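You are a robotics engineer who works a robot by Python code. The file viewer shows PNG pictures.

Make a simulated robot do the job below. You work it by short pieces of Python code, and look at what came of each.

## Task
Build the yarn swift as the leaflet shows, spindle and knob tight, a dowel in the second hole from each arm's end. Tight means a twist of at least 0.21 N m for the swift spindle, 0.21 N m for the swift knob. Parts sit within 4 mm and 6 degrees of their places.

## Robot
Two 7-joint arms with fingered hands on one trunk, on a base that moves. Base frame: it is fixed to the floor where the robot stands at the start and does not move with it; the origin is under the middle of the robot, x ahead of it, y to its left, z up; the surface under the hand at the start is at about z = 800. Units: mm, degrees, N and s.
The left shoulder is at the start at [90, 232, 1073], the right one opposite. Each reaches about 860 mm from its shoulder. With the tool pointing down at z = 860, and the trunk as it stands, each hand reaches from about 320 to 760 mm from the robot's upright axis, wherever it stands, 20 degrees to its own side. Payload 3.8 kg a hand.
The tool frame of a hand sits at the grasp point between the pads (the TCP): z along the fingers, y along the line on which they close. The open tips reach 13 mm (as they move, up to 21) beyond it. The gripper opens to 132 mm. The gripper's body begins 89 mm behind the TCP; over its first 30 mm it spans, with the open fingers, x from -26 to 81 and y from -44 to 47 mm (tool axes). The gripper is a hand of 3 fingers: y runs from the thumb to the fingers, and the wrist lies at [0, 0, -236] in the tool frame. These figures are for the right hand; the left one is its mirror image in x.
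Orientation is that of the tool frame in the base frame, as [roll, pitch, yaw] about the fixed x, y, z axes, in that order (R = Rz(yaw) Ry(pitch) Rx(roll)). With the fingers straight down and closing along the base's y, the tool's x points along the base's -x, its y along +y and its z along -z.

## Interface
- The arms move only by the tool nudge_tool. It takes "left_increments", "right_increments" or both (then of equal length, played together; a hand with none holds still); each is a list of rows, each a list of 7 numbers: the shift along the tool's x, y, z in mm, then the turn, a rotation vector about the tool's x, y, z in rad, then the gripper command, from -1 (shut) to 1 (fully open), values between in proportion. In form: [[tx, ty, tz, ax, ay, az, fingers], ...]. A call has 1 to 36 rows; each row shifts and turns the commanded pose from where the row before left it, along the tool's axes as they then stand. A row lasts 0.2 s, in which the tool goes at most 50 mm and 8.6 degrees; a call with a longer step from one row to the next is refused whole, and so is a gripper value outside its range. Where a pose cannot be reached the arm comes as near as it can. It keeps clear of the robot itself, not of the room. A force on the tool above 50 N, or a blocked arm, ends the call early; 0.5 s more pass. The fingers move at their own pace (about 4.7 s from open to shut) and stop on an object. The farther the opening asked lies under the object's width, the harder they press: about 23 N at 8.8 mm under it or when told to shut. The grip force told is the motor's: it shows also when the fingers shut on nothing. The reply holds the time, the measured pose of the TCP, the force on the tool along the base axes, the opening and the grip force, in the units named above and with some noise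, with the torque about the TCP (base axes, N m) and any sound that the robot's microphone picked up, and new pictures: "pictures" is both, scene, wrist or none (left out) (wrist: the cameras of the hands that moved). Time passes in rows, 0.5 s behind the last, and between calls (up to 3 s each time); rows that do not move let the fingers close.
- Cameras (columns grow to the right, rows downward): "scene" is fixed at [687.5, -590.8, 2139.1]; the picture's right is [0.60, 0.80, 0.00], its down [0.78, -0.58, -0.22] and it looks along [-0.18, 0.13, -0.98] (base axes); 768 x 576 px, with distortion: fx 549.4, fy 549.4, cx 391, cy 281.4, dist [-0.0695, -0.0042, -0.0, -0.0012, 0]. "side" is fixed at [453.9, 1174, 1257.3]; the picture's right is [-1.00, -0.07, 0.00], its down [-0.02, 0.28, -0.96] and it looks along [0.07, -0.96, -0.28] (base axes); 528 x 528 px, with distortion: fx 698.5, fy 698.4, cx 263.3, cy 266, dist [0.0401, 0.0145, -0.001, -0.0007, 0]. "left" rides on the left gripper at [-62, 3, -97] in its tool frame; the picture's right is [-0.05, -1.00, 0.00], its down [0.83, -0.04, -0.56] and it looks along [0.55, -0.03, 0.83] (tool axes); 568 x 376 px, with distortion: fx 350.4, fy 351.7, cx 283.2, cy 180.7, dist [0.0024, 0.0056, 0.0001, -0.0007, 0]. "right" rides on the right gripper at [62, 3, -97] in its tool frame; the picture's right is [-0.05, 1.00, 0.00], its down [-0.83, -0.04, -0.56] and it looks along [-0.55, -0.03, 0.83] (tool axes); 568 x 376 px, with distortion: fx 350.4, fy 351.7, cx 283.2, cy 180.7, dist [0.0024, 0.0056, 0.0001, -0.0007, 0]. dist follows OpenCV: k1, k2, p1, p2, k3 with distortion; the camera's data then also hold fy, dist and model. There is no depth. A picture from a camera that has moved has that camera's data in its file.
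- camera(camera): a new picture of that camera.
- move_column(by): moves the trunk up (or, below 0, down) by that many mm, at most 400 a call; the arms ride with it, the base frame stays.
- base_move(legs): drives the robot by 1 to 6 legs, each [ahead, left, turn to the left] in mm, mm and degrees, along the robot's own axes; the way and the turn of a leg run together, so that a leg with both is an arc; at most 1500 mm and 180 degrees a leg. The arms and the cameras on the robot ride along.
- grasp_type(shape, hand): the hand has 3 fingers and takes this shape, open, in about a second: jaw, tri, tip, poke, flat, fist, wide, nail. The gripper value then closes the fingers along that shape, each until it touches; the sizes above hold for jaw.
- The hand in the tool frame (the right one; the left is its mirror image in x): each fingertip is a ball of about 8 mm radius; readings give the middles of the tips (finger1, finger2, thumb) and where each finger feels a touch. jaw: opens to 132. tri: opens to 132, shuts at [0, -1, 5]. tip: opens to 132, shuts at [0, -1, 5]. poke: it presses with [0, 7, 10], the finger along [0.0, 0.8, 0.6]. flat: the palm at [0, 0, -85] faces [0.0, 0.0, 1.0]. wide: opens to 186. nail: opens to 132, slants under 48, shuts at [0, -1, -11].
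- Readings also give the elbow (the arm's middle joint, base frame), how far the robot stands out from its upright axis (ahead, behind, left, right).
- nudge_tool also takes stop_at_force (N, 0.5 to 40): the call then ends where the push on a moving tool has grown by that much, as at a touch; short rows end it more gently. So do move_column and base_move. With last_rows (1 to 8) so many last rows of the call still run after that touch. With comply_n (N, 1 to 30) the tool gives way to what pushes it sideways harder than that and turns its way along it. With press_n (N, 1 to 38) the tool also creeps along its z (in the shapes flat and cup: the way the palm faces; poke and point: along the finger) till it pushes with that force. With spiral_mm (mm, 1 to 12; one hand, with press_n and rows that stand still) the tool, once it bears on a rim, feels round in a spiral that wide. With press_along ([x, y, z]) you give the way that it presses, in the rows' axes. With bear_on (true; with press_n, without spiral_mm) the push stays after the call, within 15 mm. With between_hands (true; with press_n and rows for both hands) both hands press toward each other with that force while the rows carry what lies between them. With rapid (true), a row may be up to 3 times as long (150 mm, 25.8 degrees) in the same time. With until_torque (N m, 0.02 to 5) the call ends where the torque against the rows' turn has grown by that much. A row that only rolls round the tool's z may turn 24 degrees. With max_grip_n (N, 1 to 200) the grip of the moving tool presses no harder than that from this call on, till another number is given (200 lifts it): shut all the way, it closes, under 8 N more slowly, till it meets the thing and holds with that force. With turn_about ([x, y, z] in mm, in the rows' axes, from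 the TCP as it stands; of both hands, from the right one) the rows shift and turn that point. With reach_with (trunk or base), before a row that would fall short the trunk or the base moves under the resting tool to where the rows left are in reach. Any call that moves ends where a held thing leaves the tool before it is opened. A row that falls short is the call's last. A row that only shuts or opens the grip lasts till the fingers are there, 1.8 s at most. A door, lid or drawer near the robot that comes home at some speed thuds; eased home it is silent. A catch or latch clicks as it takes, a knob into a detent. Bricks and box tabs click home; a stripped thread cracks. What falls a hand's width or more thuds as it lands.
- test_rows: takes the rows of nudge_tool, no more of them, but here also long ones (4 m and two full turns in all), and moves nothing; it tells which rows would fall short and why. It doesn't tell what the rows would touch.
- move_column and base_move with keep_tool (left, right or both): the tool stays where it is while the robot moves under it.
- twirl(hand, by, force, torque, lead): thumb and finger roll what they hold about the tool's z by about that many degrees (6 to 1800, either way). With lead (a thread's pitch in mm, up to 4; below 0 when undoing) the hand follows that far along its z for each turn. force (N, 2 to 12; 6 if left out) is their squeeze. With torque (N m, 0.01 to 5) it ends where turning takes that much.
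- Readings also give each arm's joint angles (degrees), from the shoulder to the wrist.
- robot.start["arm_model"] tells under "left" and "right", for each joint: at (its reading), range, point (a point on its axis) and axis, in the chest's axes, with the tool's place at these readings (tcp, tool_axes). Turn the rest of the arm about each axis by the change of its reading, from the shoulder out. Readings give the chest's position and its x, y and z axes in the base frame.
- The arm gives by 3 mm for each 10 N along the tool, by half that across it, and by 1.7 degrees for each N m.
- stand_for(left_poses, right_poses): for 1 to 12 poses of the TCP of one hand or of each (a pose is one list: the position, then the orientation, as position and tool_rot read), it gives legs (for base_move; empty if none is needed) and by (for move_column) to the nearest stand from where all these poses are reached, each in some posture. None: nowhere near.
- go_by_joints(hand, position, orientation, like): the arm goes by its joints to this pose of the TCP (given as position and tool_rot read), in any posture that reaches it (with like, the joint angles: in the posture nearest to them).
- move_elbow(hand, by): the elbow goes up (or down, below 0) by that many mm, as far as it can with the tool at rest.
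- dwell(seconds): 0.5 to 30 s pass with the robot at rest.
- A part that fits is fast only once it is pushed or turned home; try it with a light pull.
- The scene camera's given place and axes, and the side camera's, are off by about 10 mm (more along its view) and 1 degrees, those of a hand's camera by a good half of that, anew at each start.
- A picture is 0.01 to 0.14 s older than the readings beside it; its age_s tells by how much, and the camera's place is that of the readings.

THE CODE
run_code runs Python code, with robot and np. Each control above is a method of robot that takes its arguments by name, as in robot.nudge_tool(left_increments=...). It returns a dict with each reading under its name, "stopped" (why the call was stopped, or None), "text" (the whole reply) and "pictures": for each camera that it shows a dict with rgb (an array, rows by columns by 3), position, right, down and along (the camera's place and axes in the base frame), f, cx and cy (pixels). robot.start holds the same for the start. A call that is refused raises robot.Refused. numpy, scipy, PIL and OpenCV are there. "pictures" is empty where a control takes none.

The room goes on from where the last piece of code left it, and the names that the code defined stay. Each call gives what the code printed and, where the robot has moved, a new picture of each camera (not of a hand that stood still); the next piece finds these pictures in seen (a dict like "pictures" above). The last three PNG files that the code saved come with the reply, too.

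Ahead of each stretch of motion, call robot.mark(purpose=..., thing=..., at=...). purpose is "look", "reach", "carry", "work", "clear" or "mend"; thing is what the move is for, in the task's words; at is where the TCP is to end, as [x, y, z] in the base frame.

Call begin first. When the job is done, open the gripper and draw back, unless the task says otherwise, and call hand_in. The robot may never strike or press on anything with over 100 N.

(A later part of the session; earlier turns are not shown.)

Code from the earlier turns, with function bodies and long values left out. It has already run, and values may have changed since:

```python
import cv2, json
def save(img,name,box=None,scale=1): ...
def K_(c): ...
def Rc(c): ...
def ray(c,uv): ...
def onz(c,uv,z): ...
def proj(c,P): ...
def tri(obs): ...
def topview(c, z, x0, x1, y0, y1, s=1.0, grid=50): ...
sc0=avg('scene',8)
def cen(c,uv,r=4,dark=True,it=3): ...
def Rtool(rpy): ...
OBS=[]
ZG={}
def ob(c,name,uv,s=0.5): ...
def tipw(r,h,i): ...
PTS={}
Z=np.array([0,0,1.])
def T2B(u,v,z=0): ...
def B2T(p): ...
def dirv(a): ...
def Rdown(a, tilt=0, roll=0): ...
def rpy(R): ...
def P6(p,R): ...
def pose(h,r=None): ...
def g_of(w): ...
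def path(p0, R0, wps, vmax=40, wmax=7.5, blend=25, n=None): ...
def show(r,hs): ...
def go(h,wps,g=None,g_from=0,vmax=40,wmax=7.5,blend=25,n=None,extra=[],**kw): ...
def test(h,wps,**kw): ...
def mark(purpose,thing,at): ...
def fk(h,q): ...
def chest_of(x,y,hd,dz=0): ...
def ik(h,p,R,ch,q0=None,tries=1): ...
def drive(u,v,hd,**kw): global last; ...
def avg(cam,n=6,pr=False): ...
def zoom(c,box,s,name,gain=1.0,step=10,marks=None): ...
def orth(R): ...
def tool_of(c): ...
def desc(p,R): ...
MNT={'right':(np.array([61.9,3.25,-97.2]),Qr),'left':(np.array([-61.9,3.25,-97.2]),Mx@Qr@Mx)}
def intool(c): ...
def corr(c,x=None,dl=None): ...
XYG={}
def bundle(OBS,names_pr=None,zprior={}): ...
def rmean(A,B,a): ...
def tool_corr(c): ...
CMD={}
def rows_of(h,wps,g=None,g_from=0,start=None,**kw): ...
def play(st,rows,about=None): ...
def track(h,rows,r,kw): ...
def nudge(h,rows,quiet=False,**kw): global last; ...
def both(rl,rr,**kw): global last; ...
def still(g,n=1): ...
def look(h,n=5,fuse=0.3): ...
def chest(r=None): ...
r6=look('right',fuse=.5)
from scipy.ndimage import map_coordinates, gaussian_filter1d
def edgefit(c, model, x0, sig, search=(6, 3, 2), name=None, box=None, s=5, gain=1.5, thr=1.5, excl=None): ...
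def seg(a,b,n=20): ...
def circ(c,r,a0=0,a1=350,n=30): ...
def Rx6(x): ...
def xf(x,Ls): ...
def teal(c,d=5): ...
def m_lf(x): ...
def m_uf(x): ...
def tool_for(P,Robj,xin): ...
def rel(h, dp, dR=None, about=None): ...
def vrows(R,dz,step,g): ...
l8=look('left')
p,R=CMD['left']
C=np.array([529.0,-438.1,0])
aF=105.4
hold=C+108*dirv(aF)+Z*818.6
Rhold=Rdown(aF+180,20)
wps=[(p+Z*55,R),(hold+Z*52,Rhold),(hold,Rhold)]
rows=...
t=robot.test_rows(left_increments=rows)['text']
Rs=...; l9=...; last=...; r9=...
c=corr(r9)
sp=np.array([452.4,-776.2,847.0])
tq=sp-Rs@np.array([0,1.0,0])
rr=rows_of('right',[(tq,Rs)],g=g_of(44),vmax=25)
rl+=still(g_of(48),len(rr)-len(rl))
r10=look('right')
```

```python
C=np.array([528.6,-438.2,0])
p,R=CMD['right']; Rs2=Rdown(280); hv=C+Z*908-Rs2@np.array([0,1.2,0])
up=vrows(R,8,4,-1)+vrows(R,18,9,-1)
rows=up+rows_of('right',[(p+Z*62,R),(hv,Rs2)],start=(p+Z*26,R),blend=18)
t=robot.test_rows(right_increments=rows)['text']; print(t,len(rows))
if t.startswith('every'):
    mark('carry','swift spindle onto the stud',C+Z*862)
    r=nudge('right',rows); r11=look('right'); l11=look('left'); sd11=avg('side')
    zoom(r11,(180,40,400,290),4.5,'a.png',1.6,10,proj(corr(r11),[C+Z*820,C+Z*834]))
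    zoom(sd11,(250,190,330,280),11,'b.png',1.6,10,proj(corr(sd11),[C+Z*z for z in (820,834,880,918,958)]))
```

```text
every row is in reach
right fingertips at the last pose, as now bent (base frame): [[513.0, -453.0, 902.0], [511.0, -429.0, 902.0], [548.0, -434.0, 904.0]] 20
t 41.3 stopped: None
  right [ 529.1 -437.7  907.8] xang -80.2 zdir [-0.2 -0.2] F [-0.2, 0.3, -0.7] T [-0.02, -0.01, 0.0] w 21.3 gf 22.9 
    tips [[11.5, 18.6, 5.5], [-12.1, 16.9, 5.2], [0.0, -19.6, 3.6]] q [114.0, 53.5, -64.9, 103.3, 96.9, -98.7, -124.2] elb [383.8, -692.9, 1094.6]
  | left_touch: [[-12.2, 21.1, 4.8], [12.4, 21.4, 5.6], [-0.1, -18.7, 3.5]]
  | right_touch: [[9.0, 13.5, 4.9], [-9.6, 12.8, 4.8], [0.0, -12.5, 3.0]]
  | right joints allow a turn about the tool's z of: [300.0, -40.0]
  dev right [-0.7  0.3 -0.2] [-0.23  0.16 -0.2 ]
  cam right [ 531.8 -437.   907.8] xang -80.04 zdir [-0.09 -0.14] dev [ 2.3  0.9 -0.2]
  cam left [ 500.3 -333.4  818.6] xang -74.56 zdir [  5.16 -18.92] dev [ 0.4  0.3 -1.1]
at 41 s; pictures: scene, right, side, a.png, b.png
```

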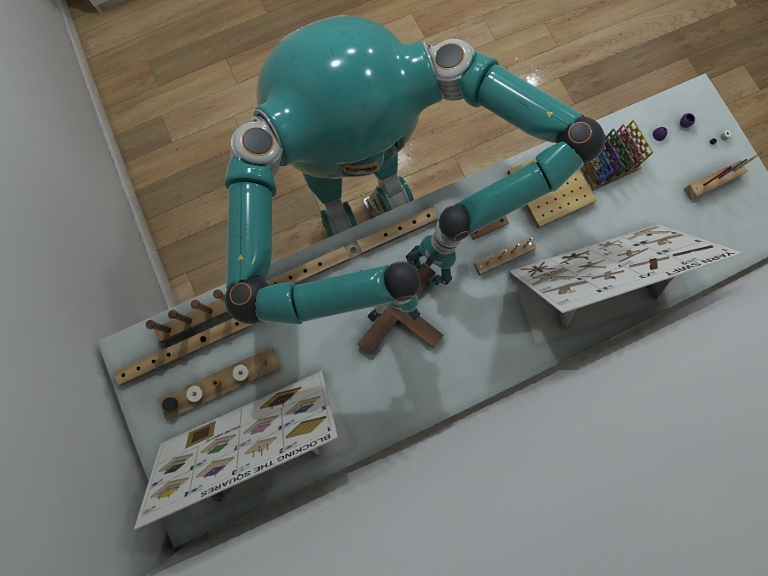

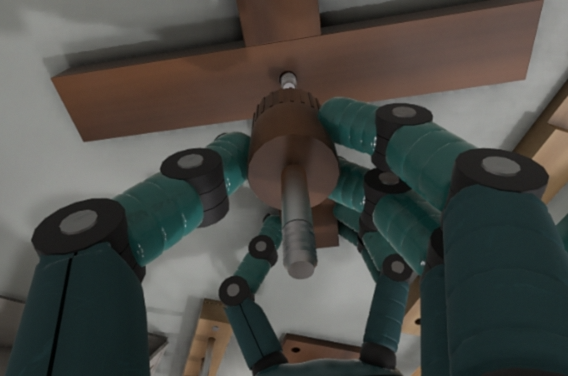

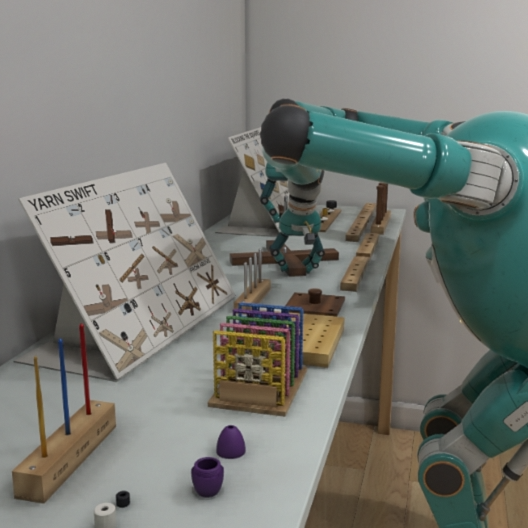

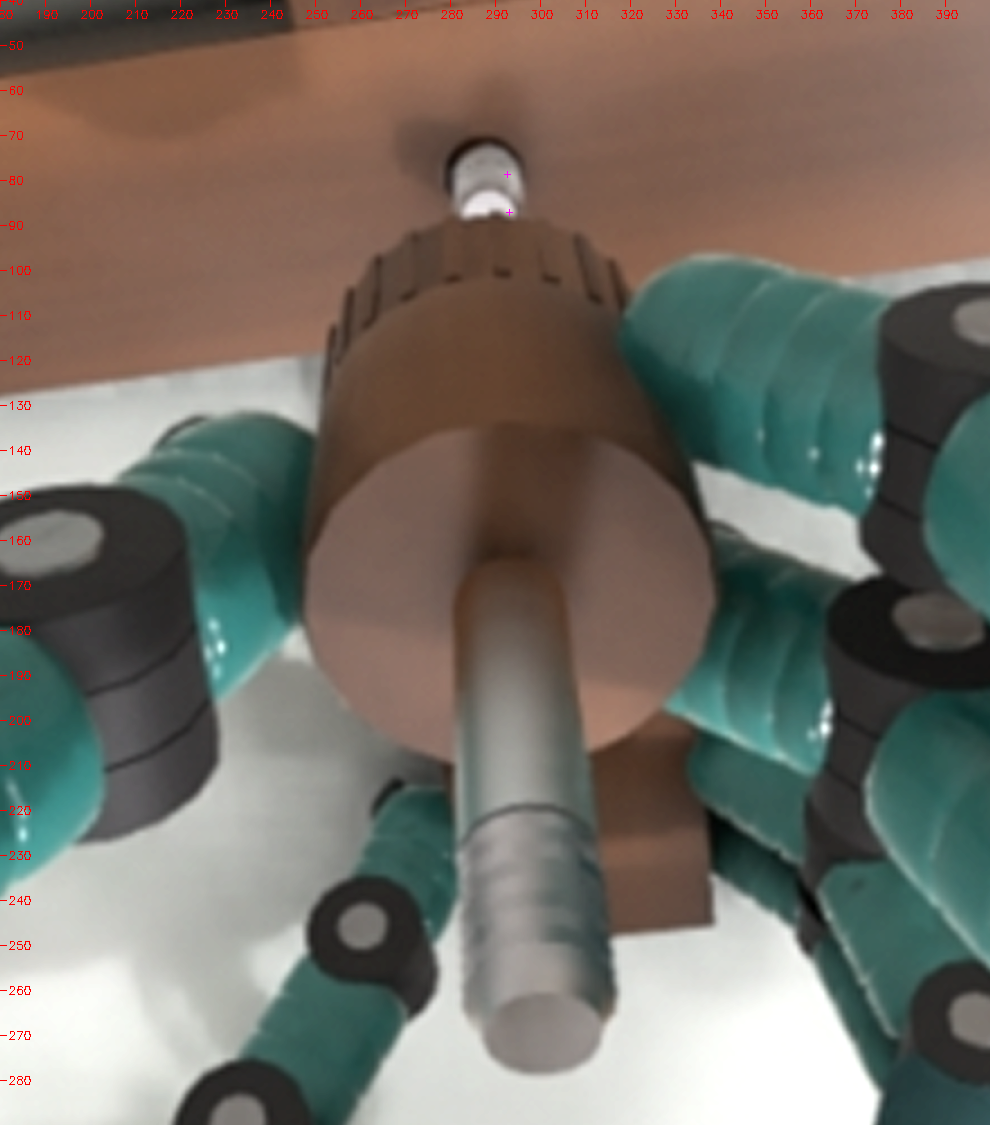

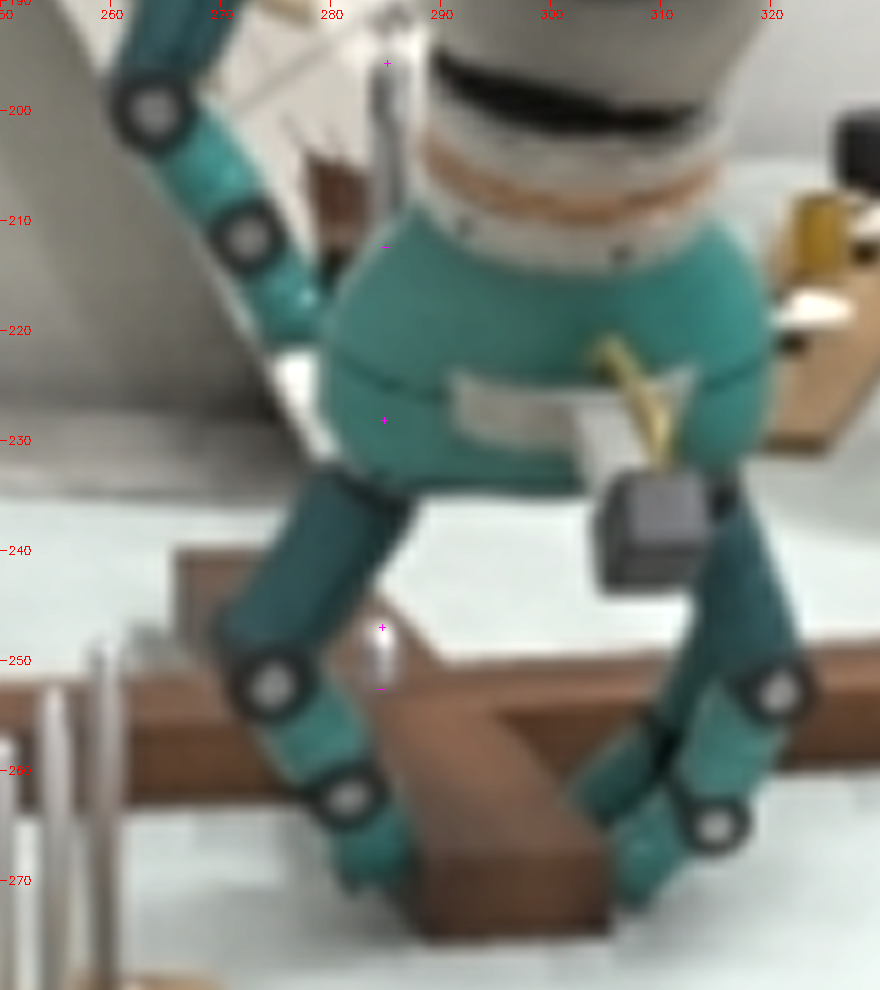

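```python
ct=corr(intool(r11))
xs=edgefit(ct,lambda x:[circ(x[:3],x[3],-160,160)],[0,1,-10.3,14.8],[3,3,.01,2],search=(4,2),excl=None)
print('rod top',onz(ct,(300.5,269.6),-49.8),'r',np.linalg.norm(onz(ct,(282.6,261),-48.3)-onz(ct,(316.8,260),-48.3))/2)
for z in (26,28,30,32): print(z,proj(ct,[xs[0]+15.3,xs[1],z]))
print('stud base',onz(ct,(288.3,79.4),88),'hole',onz(ct,(287.6,79.4),88),'top',onz(ct,(288.6,88.6),74))
def cam_at(c,p,R):
    d=dict(c); t,Q=MNT[c['cam']]; d['position']=p+R@t; d['right'],d['down'],d['along']=(R@Q).T; d.pop('dl',None); return corr(d)
p,R=CMD['right']; print(desc(p,R)); cw=cam_at(r11,p,R); print(onz(cw,(288.3,79.4),820),p+R@np.array([xs[0],xs[1],28]))
cs=[onz(cw,uv,820) for uv in [(51.5,78.5),(84,141.5),(527,78.5)]]; print(cs,(cs[0]+cs[2])/2,np.linalg.norm(cs[1]-cs[2]))
```

```text
fit [ -0.13   1.61 -10.3   14.74] n 30 / 30 med px 0.29
rod top [ -0.92   2.65 -49.8 ] r 3.9981864790016592
26 [[289.93  90.9 ]]
28 [[289.88  89.16]]
30 [[289.83  87.46]]
32 [[289.77  85.8 ]]
stud base [ 0.11  0.75 88.  ] hole [ 0.13  0.36 88.  ] top [-0.34  0.8  74.  ]
[ 530.3 -437.6  907.9] xang -80.05 zdir [-0.06 -0.09]
[ 529.44 -438.05  820.  ] [ 528.61 -437.83  879.89]
[array([ 660.44, -421.92,  820.  ]), array([ 649.94, -383.88,  820.  ]), array([ 398.01, -454.95,  820.  ])] [ 529.23 -438.43  820.  ] 261.7625563351412
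at 41 s; pictures: none, as the robot has not moved
```

```python
p,R=CMD['right']; p1=p+R@np.array([-0.1,-0.2,0]); p1[2]=869
mark('carry','swift spindle onto the stud',p1-Z*14)
r=go('right',[(p1,R)],vmax=25)
r=nudge('right',vrows(R,-22,2,-1),stop_at_force=4)
l12=look('left'); r12=look('right',fuse=0)
zoom(l12,(200,230,350,376),7,'a.png',1.8,10,proj(corr(l12),[C+Z*z for z in (820,825,830,835)]))
```

```text
t 42.4 stopped: None
  right [ 530.  -436.2  866.9] xang -80.2 zdir [-0.1 -0.2] F [0.5, 0.0, -0.3] T [-0.01, 0.04, 0.0] w 21.7 gf 23.1 
    tips [[11.5, 18.6, 5.5], [-12.1, 16.9, 5.2], [0.0, -19.6, 3.6]] q [110.9, 53.2, -67.9, 104.7, 93.4, -94.5, -123.9] elb [382.2, -695.2, 1079.5]
  | left_touch: [[-11.6, 20.1, 5.1], [11.8, 20.3, 4.9], [-0.7, -18.6, 4.0]]
  | right_touch: [[8.8, 14.2, 5.4], [-9.2, 12.0, 5.3], [-0.7, -13.0, 3.1]]
  | right joints allow a turn about the tool's z of: [300.0, -40.0]
  dev right [-0.4  1.3 -2.1] [-0.12  0.   -0.15]
t 45.0 stopped: stopped in row 10 (right hand): the force on the tool changed by as much as was asked; the commanded pose now lies on the row's line, as far along as the tool got
  right [ 531.  -437.6  852.6] xang -80.2 zdir [-0.1 -0.2] F [0.8, 0.2, 0.5] T [0.01, 0.04, -0.01] w 21.7 gf 22.6 
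    tips [[12.1, 17.9, 4.9], [-12.1, 16.9, 5.2], [0.0, -19.6, 3.6]] q [109.3, 52.8, -68.5, 104.8, 91.8, -93.4, -123.9] elb [381.9, -696.6, 1071.3]
  | left_touch: [[-12.0, 21.1, 5.2], [10.7, 21.9, 5.0], [0.2, -19.5, 2.8]]
  | right_touch: [[9.6, 13.6, 4.9], [-9.5, 11.6, 5.4], [0.1, -12.7, 3.6]]
  | right joints allow a turn about the tool's z of: [290.0, -40.0]
  | stopped in row 10 (right hand): the force on the tool changed by as much as was asked; the commanded pose now lies on the row's line, as far along as the tool got
  dev right [ 0.7 -0.5  6.2] [-0.09  0.   -0.1 ]
  cam left [ 500.3 -333.8  818.5] xang -74.53 zdir [  5.18 -18.94] dev [ 0.3 -0.2 -0.8]
  cam right [ 531.1 -437.3  853.4] xang -80.13 zdir [-0.09 -0.33] dev [0.1 0.3 0.8]
at 45 s; pictures: scene, right, side, a.png
```

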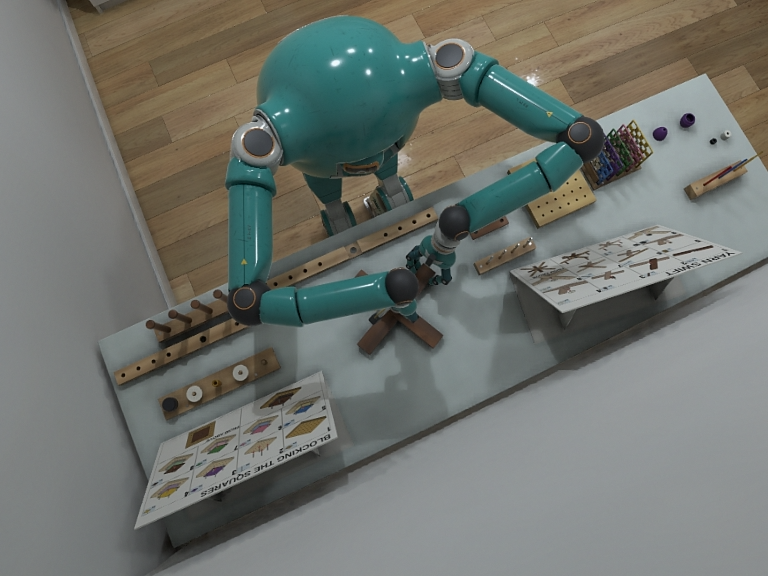

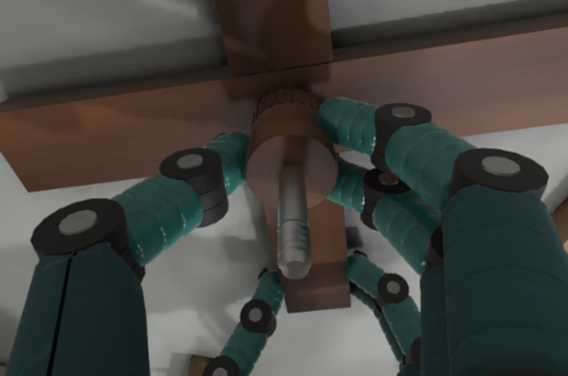

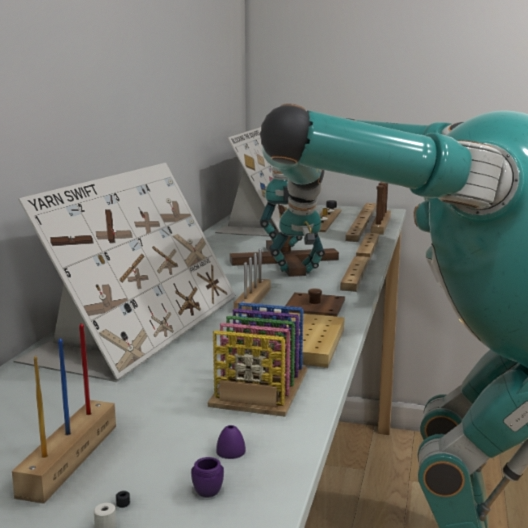

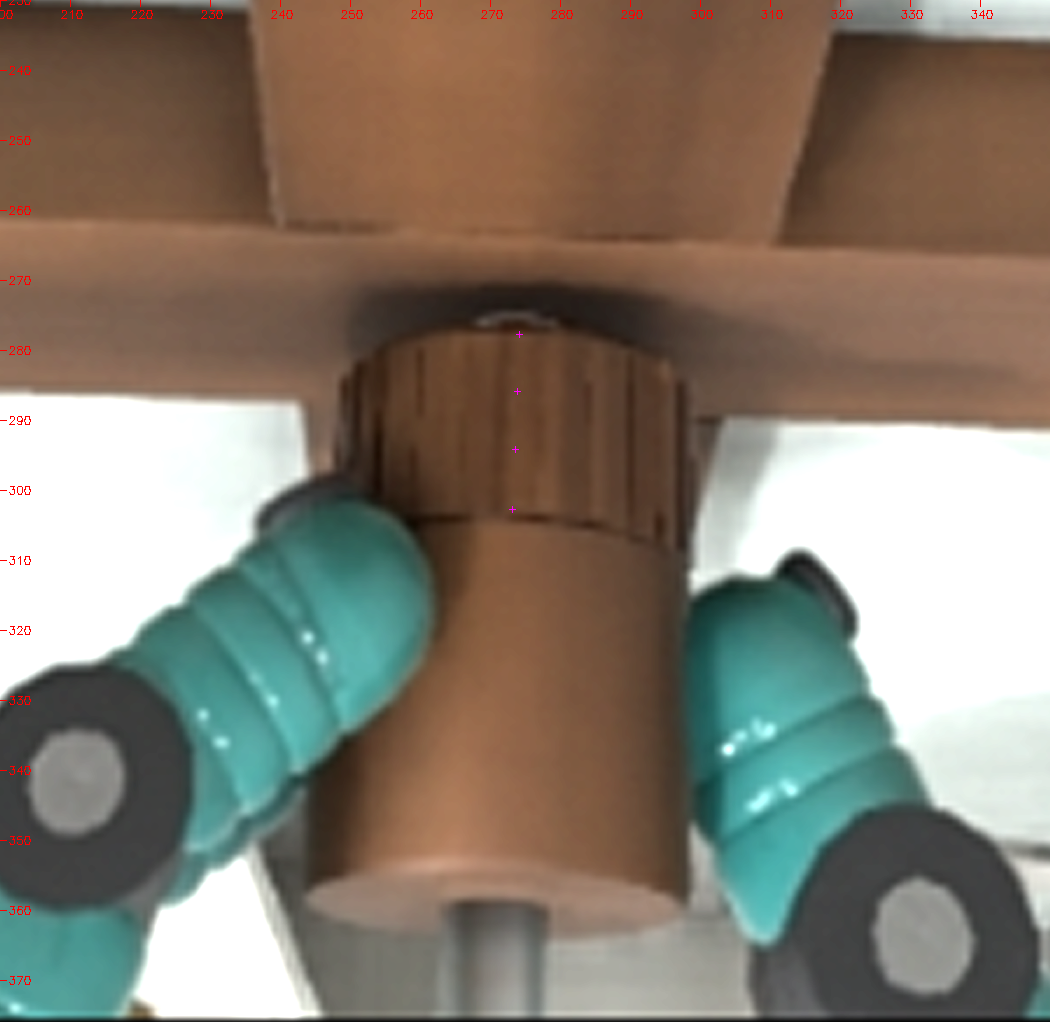

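```python
ct=corr(intool(r12))
xs=edgefit(ct,lambda x:[circ(x[:3],x[3],-160,160)],[0,1,-10.3,14.8],[3,3,.01,2],search=(4,2))
def roll(deg,step,g):
    n=int(np.ceil(abs(deg)/step)); return [[0,0,0,0,0,float(np.radians(deg/n)),float(g)] for _ in range(n)]
def sp_h(c):
    # height of the spindle's shoulder in the left camera
    return edgefit(cam_at(c,*HOLDP),lambda x:[circ(x[:3],14.8,40,170,16),circ(x[:3]-Z*40,15.1,60,150,12)],SPH,[.6,.6,3],search=(4,2))
HOLDP=(CMD['left'][0].copy(),CMD['left'][1].copy()); SPH=np.array([529,-438.1,863.5]); SPH=sp_h(l12)
AB=[0.0,1.2,0.0]
mark('work','swift spindle',CMD['right'][0])
r=nudge('right',roll(280,20,-1),press_n=4,until_torque=0.12,turn_about=AB)
l13=look('left'); r13=look('right'); SPH=sp_h(l13)
zoom(l13,(200,230,350,376),7,'a.png',1.8,10,proj(corr(l13),[C+Z*z for z in (820,825,830,835)]))
```

```text
fit [ -0.22   0.99 -10.3   14.82] n 27 / 30 med px 0.19
fit [ 529.58 -438.01  864.43] n 14 / 28 med px 0.45
t 48.4 stopped: None
  right [ 528.  -436.3  850.8] xang -0.3 zdir [-0.2 -0.1] F [-2.5, -1.0, 4.0] T [-0.09, -0.07, 0.02] w 22.4 gf 23.3 
    tips [[12.1, 17.9, 4.9], [-12.1, 16.9, 5.2], [0.0, -19.6, 3.6]] q [104.7, 51.1, -62.3, 105.0, 88.9, -98.0, 156.5] elb [380.3, -695.3, 1049.3]
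  | left_touch: [[-12.1, 21.6, 5.0], [11.1, 19.7, 4.4], [0.6, -20.3, 4.2]]
  | right_touch: [[9.1, 13.9, 4.7], [-9.2, 12.3, 4.4], [1.0, -13.1, 3.0]]
  | right joints allow a turn about the tool's z of: [10.0, -320.0]
  dev right [-1.8  0.3 -1.8] [ 0.11  0.14 -0.1 ]
  cam left [ 500.2 -333.5  818.3] xang -74.54 zdir [  5.23 -18.92] dev [ 0.1  0.2 -0.8]
  cam right [ 529.  -435.4  851.8] xang -0.21 zdir [-0.28 -0.11] dev [0.7 0.7 2.2]
fit [ 529.55 -438.36  864.66] n 20 / 28 med px 0.38
at 48 s; pictures: scene, right, side, a.png
```

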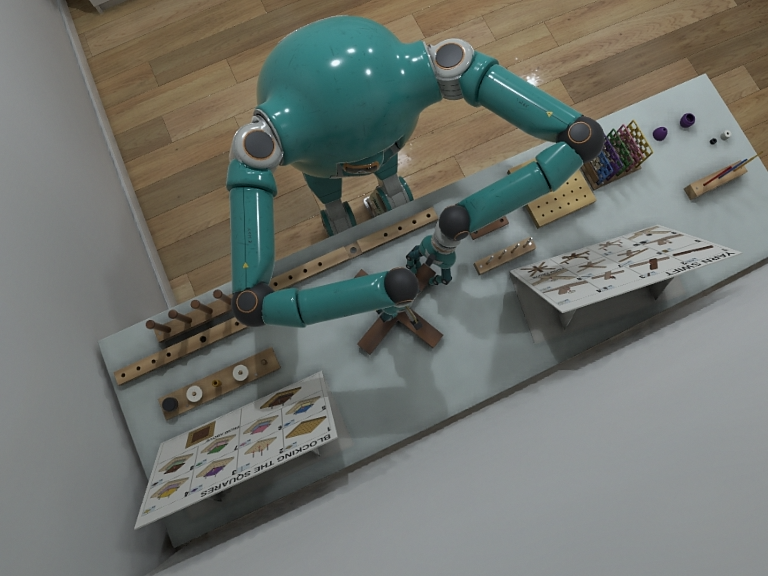

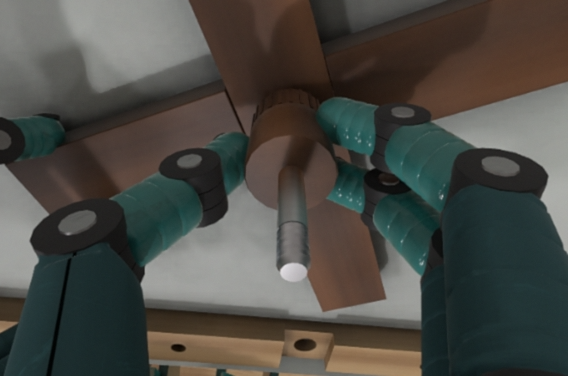

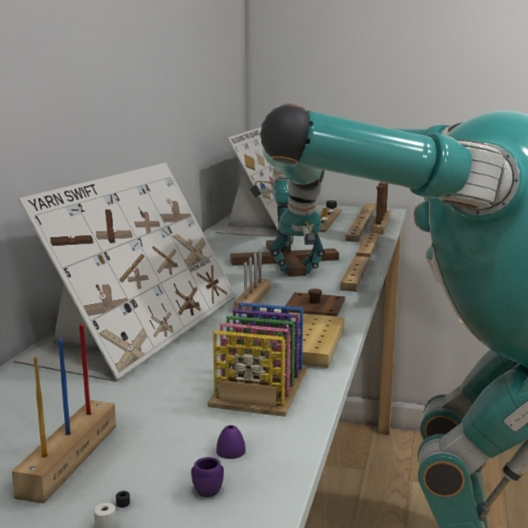

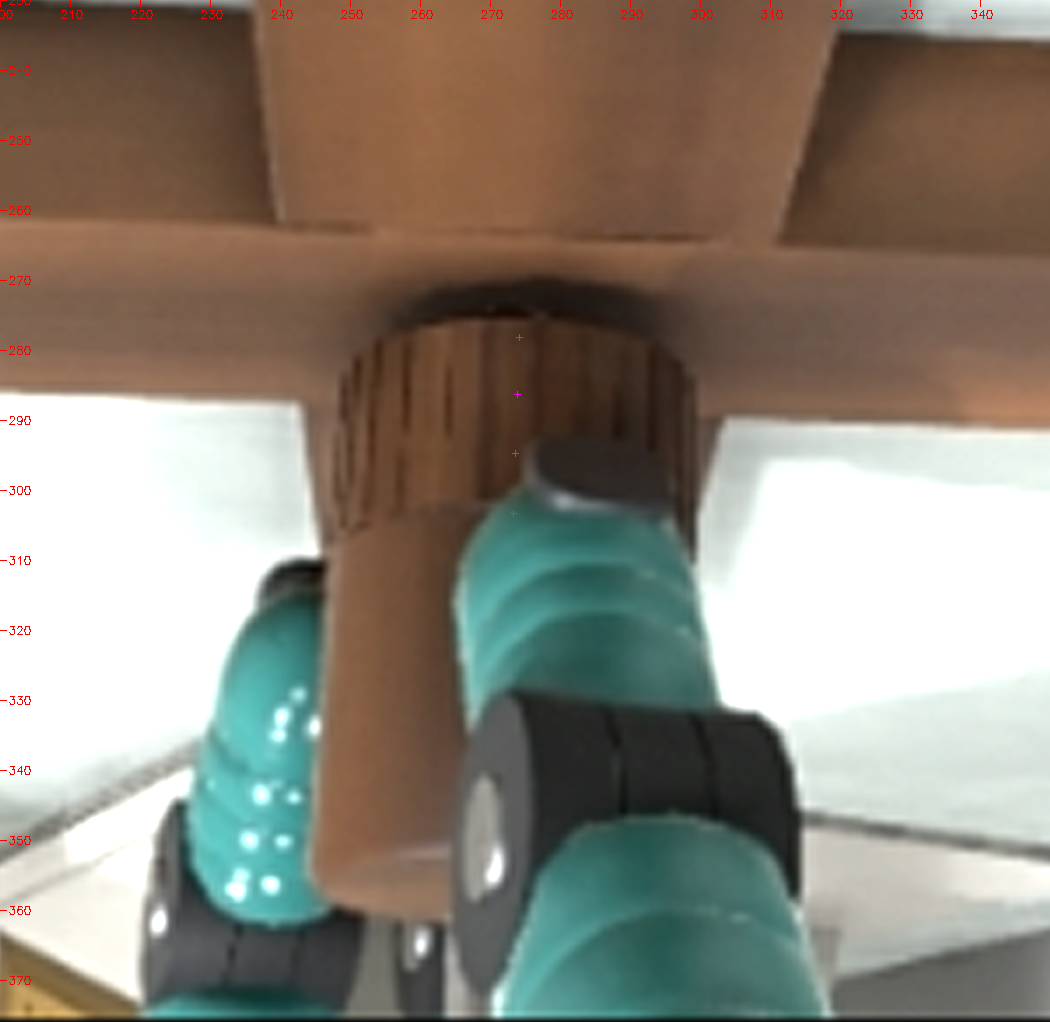

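```python
def edge_v(c,u0,u1,v0,v1):
    pr=c['f32'][v0:v1,u0:u1].mean(1); pr=cv2.resize(pr[:,None,:],(1,len(pr)*10),interpolation=cv2.INTER_LINEAR)[:,0]
    g=gaussian_filter1d(pr[:,0],7,order=1); return v0+(g.argmax()+.5)/10-.5
cl=cam_at(l12,*HOLDP); print([ (z,proj(cl,np.array([529.4,-438.1,z])+15.2*dirv(aF))[0].round(1).tolist()) for z in (820,822,824)],edge_v(l12,269,279,272,282),edge_v(l13,269,279,270,282))
for k in range(2):
    r=nudge('right',still(g_of(40))+roll(-312,24,g_of(40))+still(-1),turn_about=AB)
    if r['stopped']: break
    r=nudge('right',roll(312,20,-1),press_n=3,until_torque=0.12,turn_about=AB)
    l14=look('left',fuse=0); print('edge',edge_v(l14,269,279,264,280))
    if r['stopped']: break
zoom(l14,(200,230,350,376),7,'a.png',1.8,10)
```

```text
[(820, [276.8, 267.2]), (822, [276.7, 270.6]), (824, [276.6, 274.0])] 277.65 275.45
t 54.1 stopped: None
  right [ 529.  -436.5  850.1] xang -48.2 zdir [-0.  -0.3] F [-0.2, 0.2, -0.3] T [-0.03, -0.01, 0.03] w 22.9 gf 17.4 
    tips [[12.2, 19.2, 4.9], [-12.1, 16.9, 5.2], [0.0, -19.6, 3.6]] q [105.3, 51.2, -63.5, 104.9, 89.0, -97.0, -155.7] elb [381.6, -693.3, 1050.4]
  | left_touch: [[-12.5, 20.3, 5.0], [12.1, 20.1, 4.6], [-0.2, -18.7, 3.2]]
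  | right_touch: [[9.1, 15.4, 4.5], [-7.1, 13.8, 5.1], [1.5, -13.2, 4.6]]
  | right joints allow a turn about the tool's z of: [330.0, -10.0]
  dev right [-0.5 -0.2 -0.2] [-0.18 -0.21  0.07]
t 57.8 stopped: None
  right [ 528.2 -436.   847.6] xang -0.3 zdir [-0.1 -0.2] F [-1.4, -0.8, 2.8] T [-0.07, 0.0, 0.0] w 23.1 gf 22.7 
    tips [[12.2, 19.2, 4.9], [-12.0, 16.6, 4.4], [0.0, -19.6, 3.6]] q [96.8, 46.4, -51.5, 104.7, 82.5, -106.4, 155.7] elb [386.0, -683.1, 1006.1]
  | left_touch: [[-12.3, 20.7, 5.2], [11.1, 20.2, 5.0], [0.1, -19.9, 4.0]]
  | right_touch: [[9.0, 14.8, 4.7], [-7.2, 12.6, 4.1], [0.8, -12.6, 3.5]]
  | right joints allow a turn about the tool's z of: [10.0, -320.0]
  dev right [-0.2 -0.  -2.6] [-0.04 -0.06 -0.05]
  cam left [ 500.6 -334.2  819.5] xang -74.45 zdir [  5.32 -18.91] dev [ 0.5 -0.6  0.7]
edge 273.65
t 63.3 stopped: None
  right [ 529.9 -437.7  846.9] xang -48.2 zdir [ 0.1 -0.4] F [0.3, 0.4, 0.4] T [0.01, 0.03, 0.02] w 19.7 gf 22.9 
    tips [[11.7, 18.2, 5.2], [-12.1, 18.2, 4.9], [-0.3, -17.7, 4.0]] q [104.2, 50.9, -62.7, 104.9, 88.0, -97.5, -155.9] elb [385.3, -691.6, 1045.3]
  | left_touch: [[-12.3, 20.8, 5.2], [11.9, 20.6, 4.2], [0.6, -19.2, 3.5]]
  | right_touch: [[9.2, 14.2, 4.7], [-8.4, 14.4, 5.7], [0.0, -11.8, 4.1]]
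  | right joints allow a turn about the tool's z of: [330.0, -10.0]
  dev right [ 0.6 -1.4  0.1] [-0.16 -0.15  0.1 ]
t 67.0 stopped: None
  right [ 527.5 -435.9  844.8] xang -0.2 zdir [-0.1 -0.3] F [1.2, 0.2, 2.9] T [-0.03, 0.01, 0.03] w 20.2 gf 23.1 
    tips [[11.7, 18.2, 5.2], [-12.1, 18.2, 4.9], [-0.3, -17.7, 4.0]] q [94.7, 45.0, -49.0, 104.7, 80.5, -108.4, 155.2] elb [384.4, -678.5, 993.2]
  | left_touch: [[-12.6, 20.2, 5.3], [12.2, 19.9, 3.7], [0.3, -20.0, 4.0]]
  | right_touch: [[9.3, 14.2, 5.0], [-9.1, 13.6, 4.1], [0.3, -12.0, 3.9]]
  | right joints allow a turn about the tool's z of: [10.0, -320.0]
  dev right [-1.1  0.4 -2. ] [-0.05  0.05  0.07]
  cam left [ 500.4 -334.5  819.5] xang -74.54 zdir [  5.3  -18.92] dev [ 0.3 -0.9  0.7]
edge 272.15
at 67 s; pictures: scene, right, side, a.png
```

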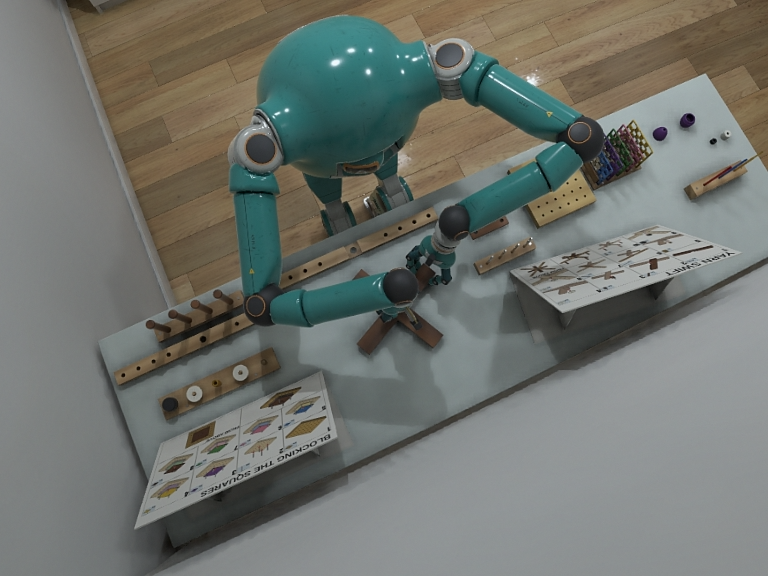

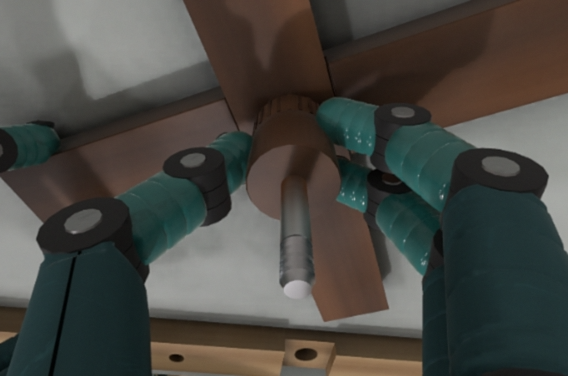

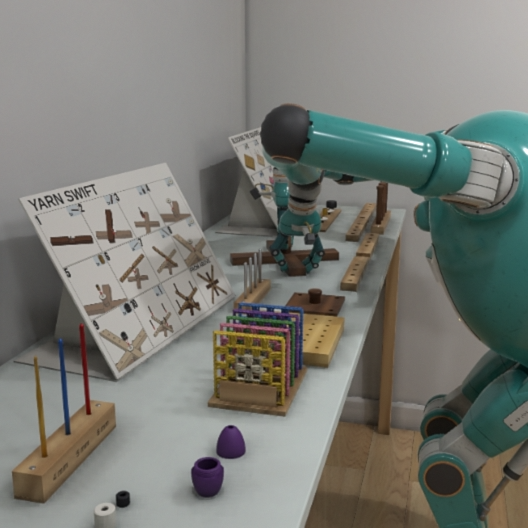

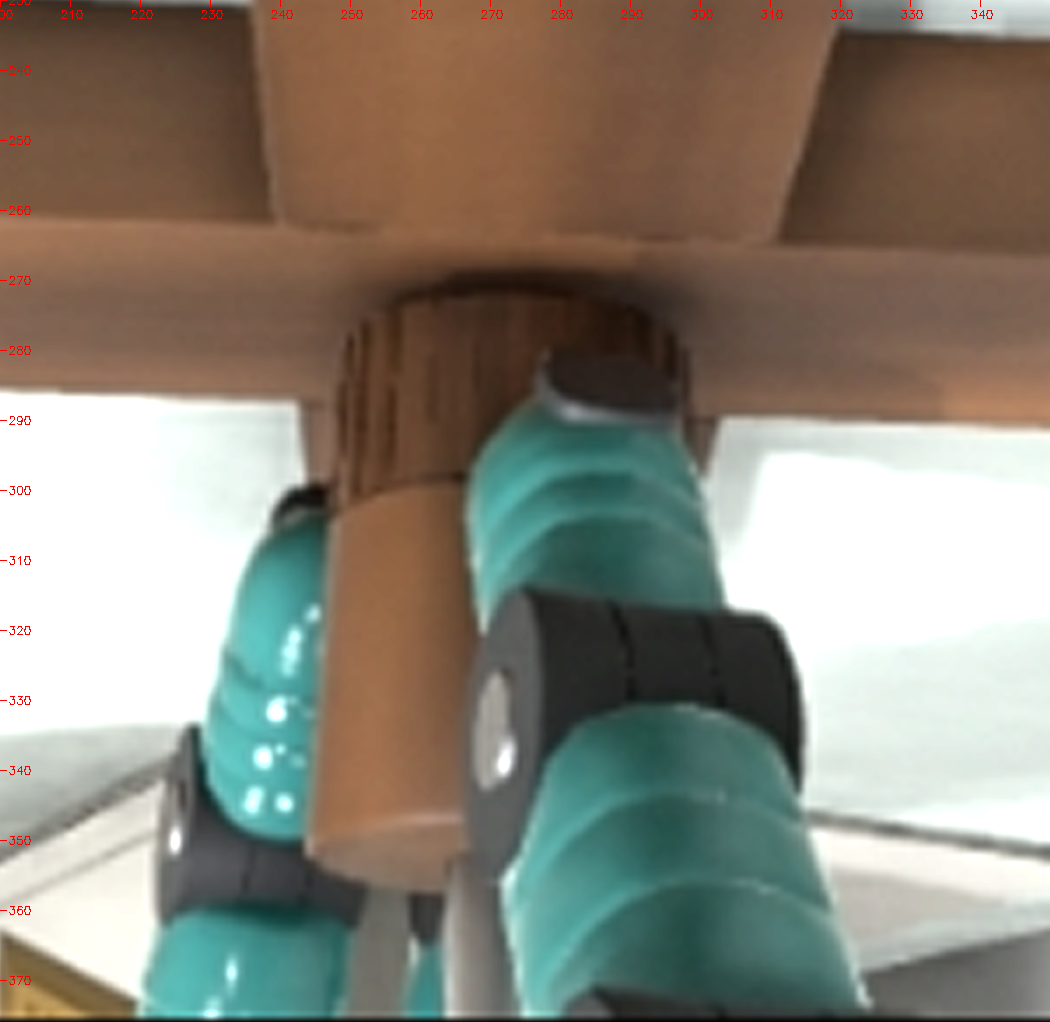

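```python
def back(h,to,dz,w=40):
    j=last[h+'_joint angles'][6]; rr=roll(to-j,24,g_of(w))
    return still(g_of(w))+[[0,0,-dz,0,0,np.radians(-8),g_of(w)]]+roll(to-j+8,24,g_of(w))+still(-1)
for k in range(3):
    r=nudge('right',back('right',-150,3 if k==0 else 1.5),turn_about=AB)
    if r['stopped']: break
    r=nudge('right',roll(290,18,-1),press_n=3,until_torque=0.12,turn_about=AB)
    l14=look('left',fuse=0); print('edge',edge_v(l14,269,279,264,280))
    if r['stopped']: break
zoom(l14,(200,230,350,376),7,'a.png',1.8,10)
```

```text
t 72.7 stopped: None
  right [ 529.8 -437.8  845.9] xang -55.0 zdir [ 0.1 -0.1] F [-0.1, 0.8, -0.1] T [0.0, 0.01, -0.05] w 21.3 gf 23.0 
    tips [[11.7, 18.2, 5.2], [-12.1, 18.2, 4.9], [-0.3, -17.7, 4.0]] q [104.7, 51.2, -62.9, 104.9, 88.4, -97.1, -149.1] elb [383.2, -694.4, 1047.2]
  | left_touch: [[-12.1, 20.5, 5.4], [12.2, 20.1, 3.0], [-0.2, -20.5, 3.5]]
  | right_touch: [[9.5, 13.5, 5.3], [-9.2, 13.1, 5.2], [0.0, -11.9, 3.7]]
  | right joints allow a turn about the tool's z of: [320.0, -20.0]
  dev right [ 1.5 -1.4 -1. ] [ 0.22 -0.16 -0.  ]
t 76.6 stopped: None
  right [ 527.5 -434.6  845.1] xang 14.7 zdir [0.1 0. ] F [0.5, -0.7, 2.2] T [-0.02, 0.03, 0.02] w 21.4 gf 22.9 
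    tips [[11.7, 18.2, 5.2], [-12.1, 18.2, 4.9], [0.4, -18.3, 2.5]] q [96.4, 46.5, -51.2, 105.0, 82.0, -106.3, 140.6] elb [380.8, -683.7, 1004.5]
  | left_touch: [[-11.6, 20.1, 4.3], [10.7, 20.4, 4.0], [0.2, -19.4, 3.8]]
  | right_touch: [[9.4, 14.7, 5.1], [-8.9, 13.0, 5.0], [0.4, -12.6, 2.9]]
  | right joints allow a turn about the tool's z of: [30.0, -310.0]
  dev right [ 0.   1.8 -1.5] [ 0.26 -0.15 -0.3 ]
  cam left [ 500.5 -334.2  819.5] xang -74.49 zdir [  5.32 -18.91] dev [ 0.4 -0.6  0.7]
edge 270.95
t 82.1 stopped: None
  right [ 529.8 -437.5  844.7] xang -54.3 zdir [-0.1 -0.2] F [0.1, -0.6, 0.0] T [0.01, 0.02, 0.04] w 22.7 gf 16.3 
    tips [[11.7, 18.2, 5.2], [-12.1, 18.2, 4.9], [0.5, -18.7, 2.4]] q [104.3, 50.9, -62.9, 104.8, 88.1, -97.1, -149.8] elb [384.2, -694.4, 1044.6]
  | left_touch: [[-12.1, 20.3, 4.9], [10.3, 19.4, 3.8], [0.3, -20.2, 3.5]]
  | right_touch: [[7.4, 13.5, 5.0], [-9.1, 13.3, 5.0], [0.9, -13.3, 3.1]]
  | right joints allow a turn about the tool's z of: [320.0, -20.0]
  dev right [ 1.  -2.4 -1.9] [-0.22  0.2   0.4 ]
t 86.3 stopped: stopped in row 17 (right hand): the torque grew by the amount asked; the commanded pose is now the measured one
  right [ 526.5 -437.1  842.9] xang 16.8 zdir [ 0.2 -0.3] F [-0.3, -2.1, 0.3] T [-0.04, -0.01, 0.14] w 22.2 gf 23.0 
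    tips [[11.7, 18.2, 5.2], [-12.1, 18.2, 4.9], [0.5, -18.7, 2.4]] q [95.6, 45.8, -50.5, 105.1, 81.1, -107.1, 138.7] elb [381.1, -682.2, 998.2]
  | left_touch: [[-12.2, 20.5, 5.6], [12.0, 19.4, 4.2], [0.1, -20.4, 4.5]]
  | right_touch: [[8.4, 14.9, 5.2], [-8.8, 13.2, 5.4], [0.9, -12.8, 3.3]]
  | right joints allow a turn about the tool's z of: [30.0, -310.0]
  | stopped in row 17 (right hand): the torque grew by the amount asked; the commanded pose is now the measured one
  dev right [-1.3 -1.8 -3.1] [-0.22 -0.14  1.38]
  cam left [ 499.  -333.1  820.2] xang -74.66 zdir [  5.27 -18.93] dev [-1.2  0.5  1.4]
edge 279.45
at 86 s; pictures: scene, right, side, a.png
```

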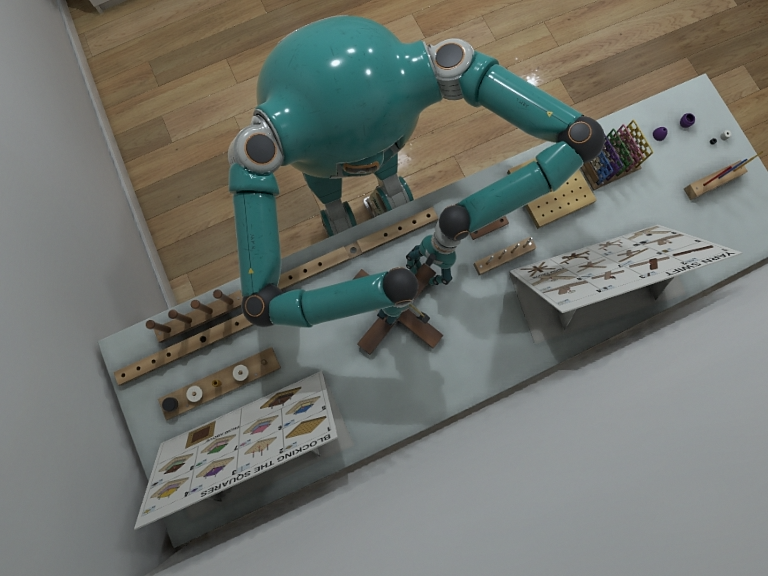

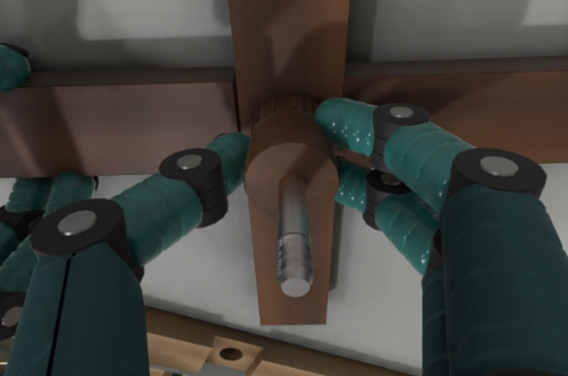

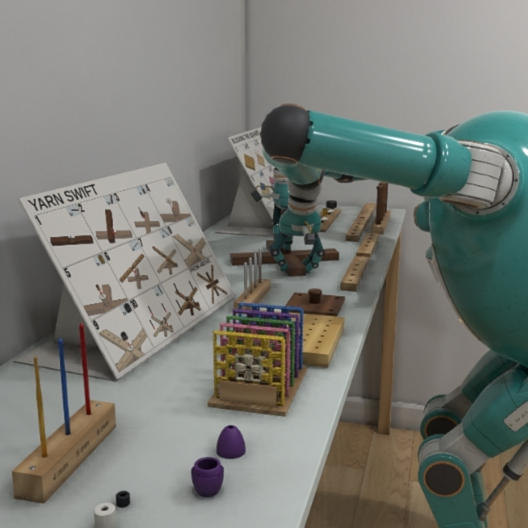

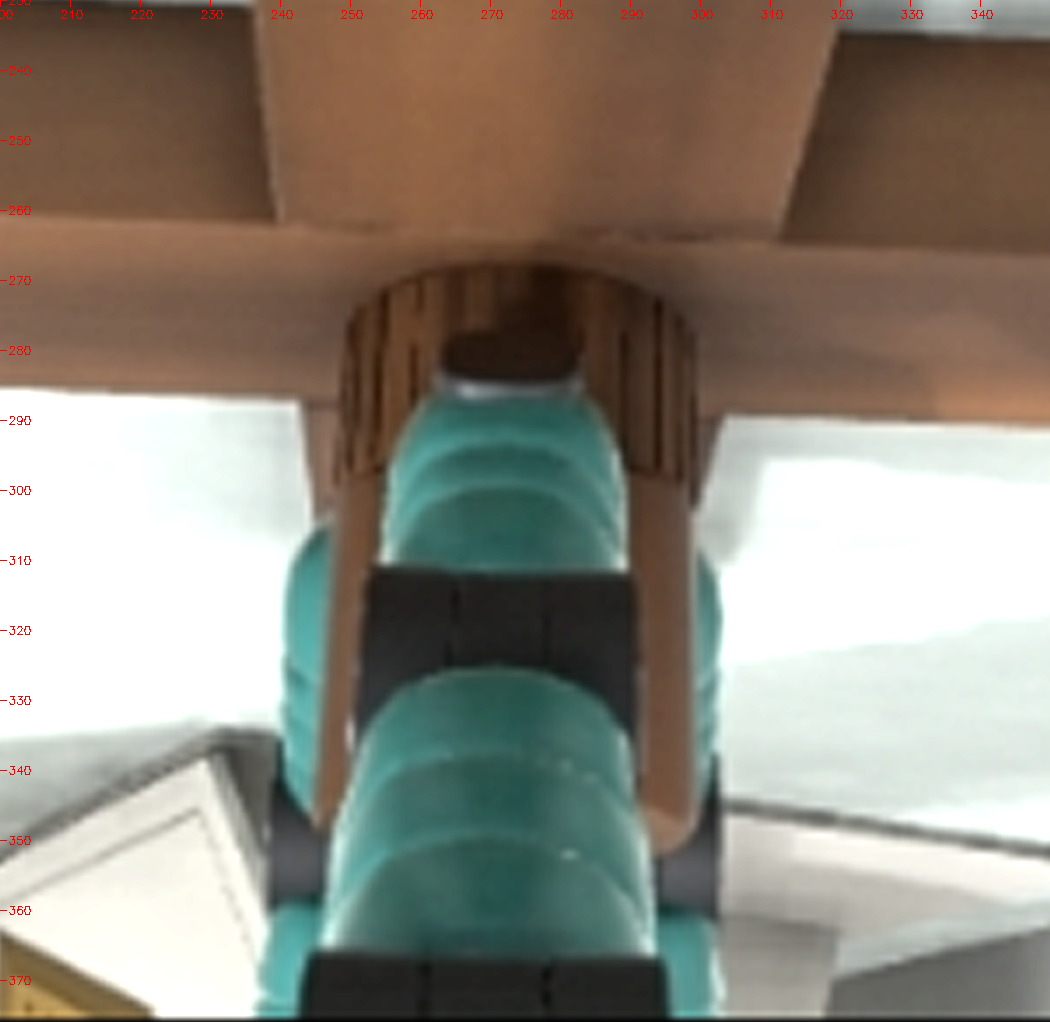

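```python
print(last['left_torque'],last['left_wrist_force'])
r=nudge('right',roll(26,2,-1),until_torque=0.19,turn_about=AB)
print(last['left_torque'],last['left_wrist_force'])
l15=look('left',fuse=0); r15=look('right')
a=zoom(l14,(230,250,320,360),7,None,2.2,10); b=zoom(l15,(230,250,320,360),7,None,2.2,10); save(np.hstack([a,b]),'a.png')
```

```text
[0.01, -0.03, -0.02] [-0.3, 1.0, 1.2]
t 89.5 stopped: stopped in row 7 (right hand): the torque grew by the amount asked; the commanded pose is now the measured one
  right [ 526.8 -437.   842.9] xang 5.2 zdir [ 0.1 -0.3] F [-1.2, -0.9, 0.0] T [-0.01, 0.0, 0.21] w 22.2 gf 22.9 
    tips [[11.7, 18.2, 5.2], [-12.1, 18.2, 4.9], [0.5, -18.7, 2.4]] q [99.7, 48.6, -56.5, 105.2, 84.6, -102.1, 150.8] elb [384.2, -690.9, 1019.4]
  | left_touch: [[-11.7, 19.7, 5.2], [11.7, 19.5, 3.8], [0.2, -20.3, 3.7]]
  | right_touch: [[8.6, 13.8, 5.3], [-7.6, 13.0, 5.3], [0.5, -13.7, 2.6]]
  | right joints allow a turn about the tool's z of: [20.0, -320.0]
  | stopped in row 7 (right hand): the torque grew by the amount asked; the commanded pose is now the measured one
  dev right [-0.2  0.1 -0. ] [-0.07  0.12 14.4 ]
[0.02, -0.07, -0.02] [1.4, 1.6, -0.4]
  cam left [ 500.  -333.1  819.6] xang -74.66 zdir [  5.41 -18.93] dev [-0.1  0.5  0.8]
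  cam right [ 529.7 -436.2  844.4] xang 5.31 zdir [ 0.07 -0.28] dev [2.9 0.8 1.5]
at 90 s; pictures: scene, right, side, a.png
```

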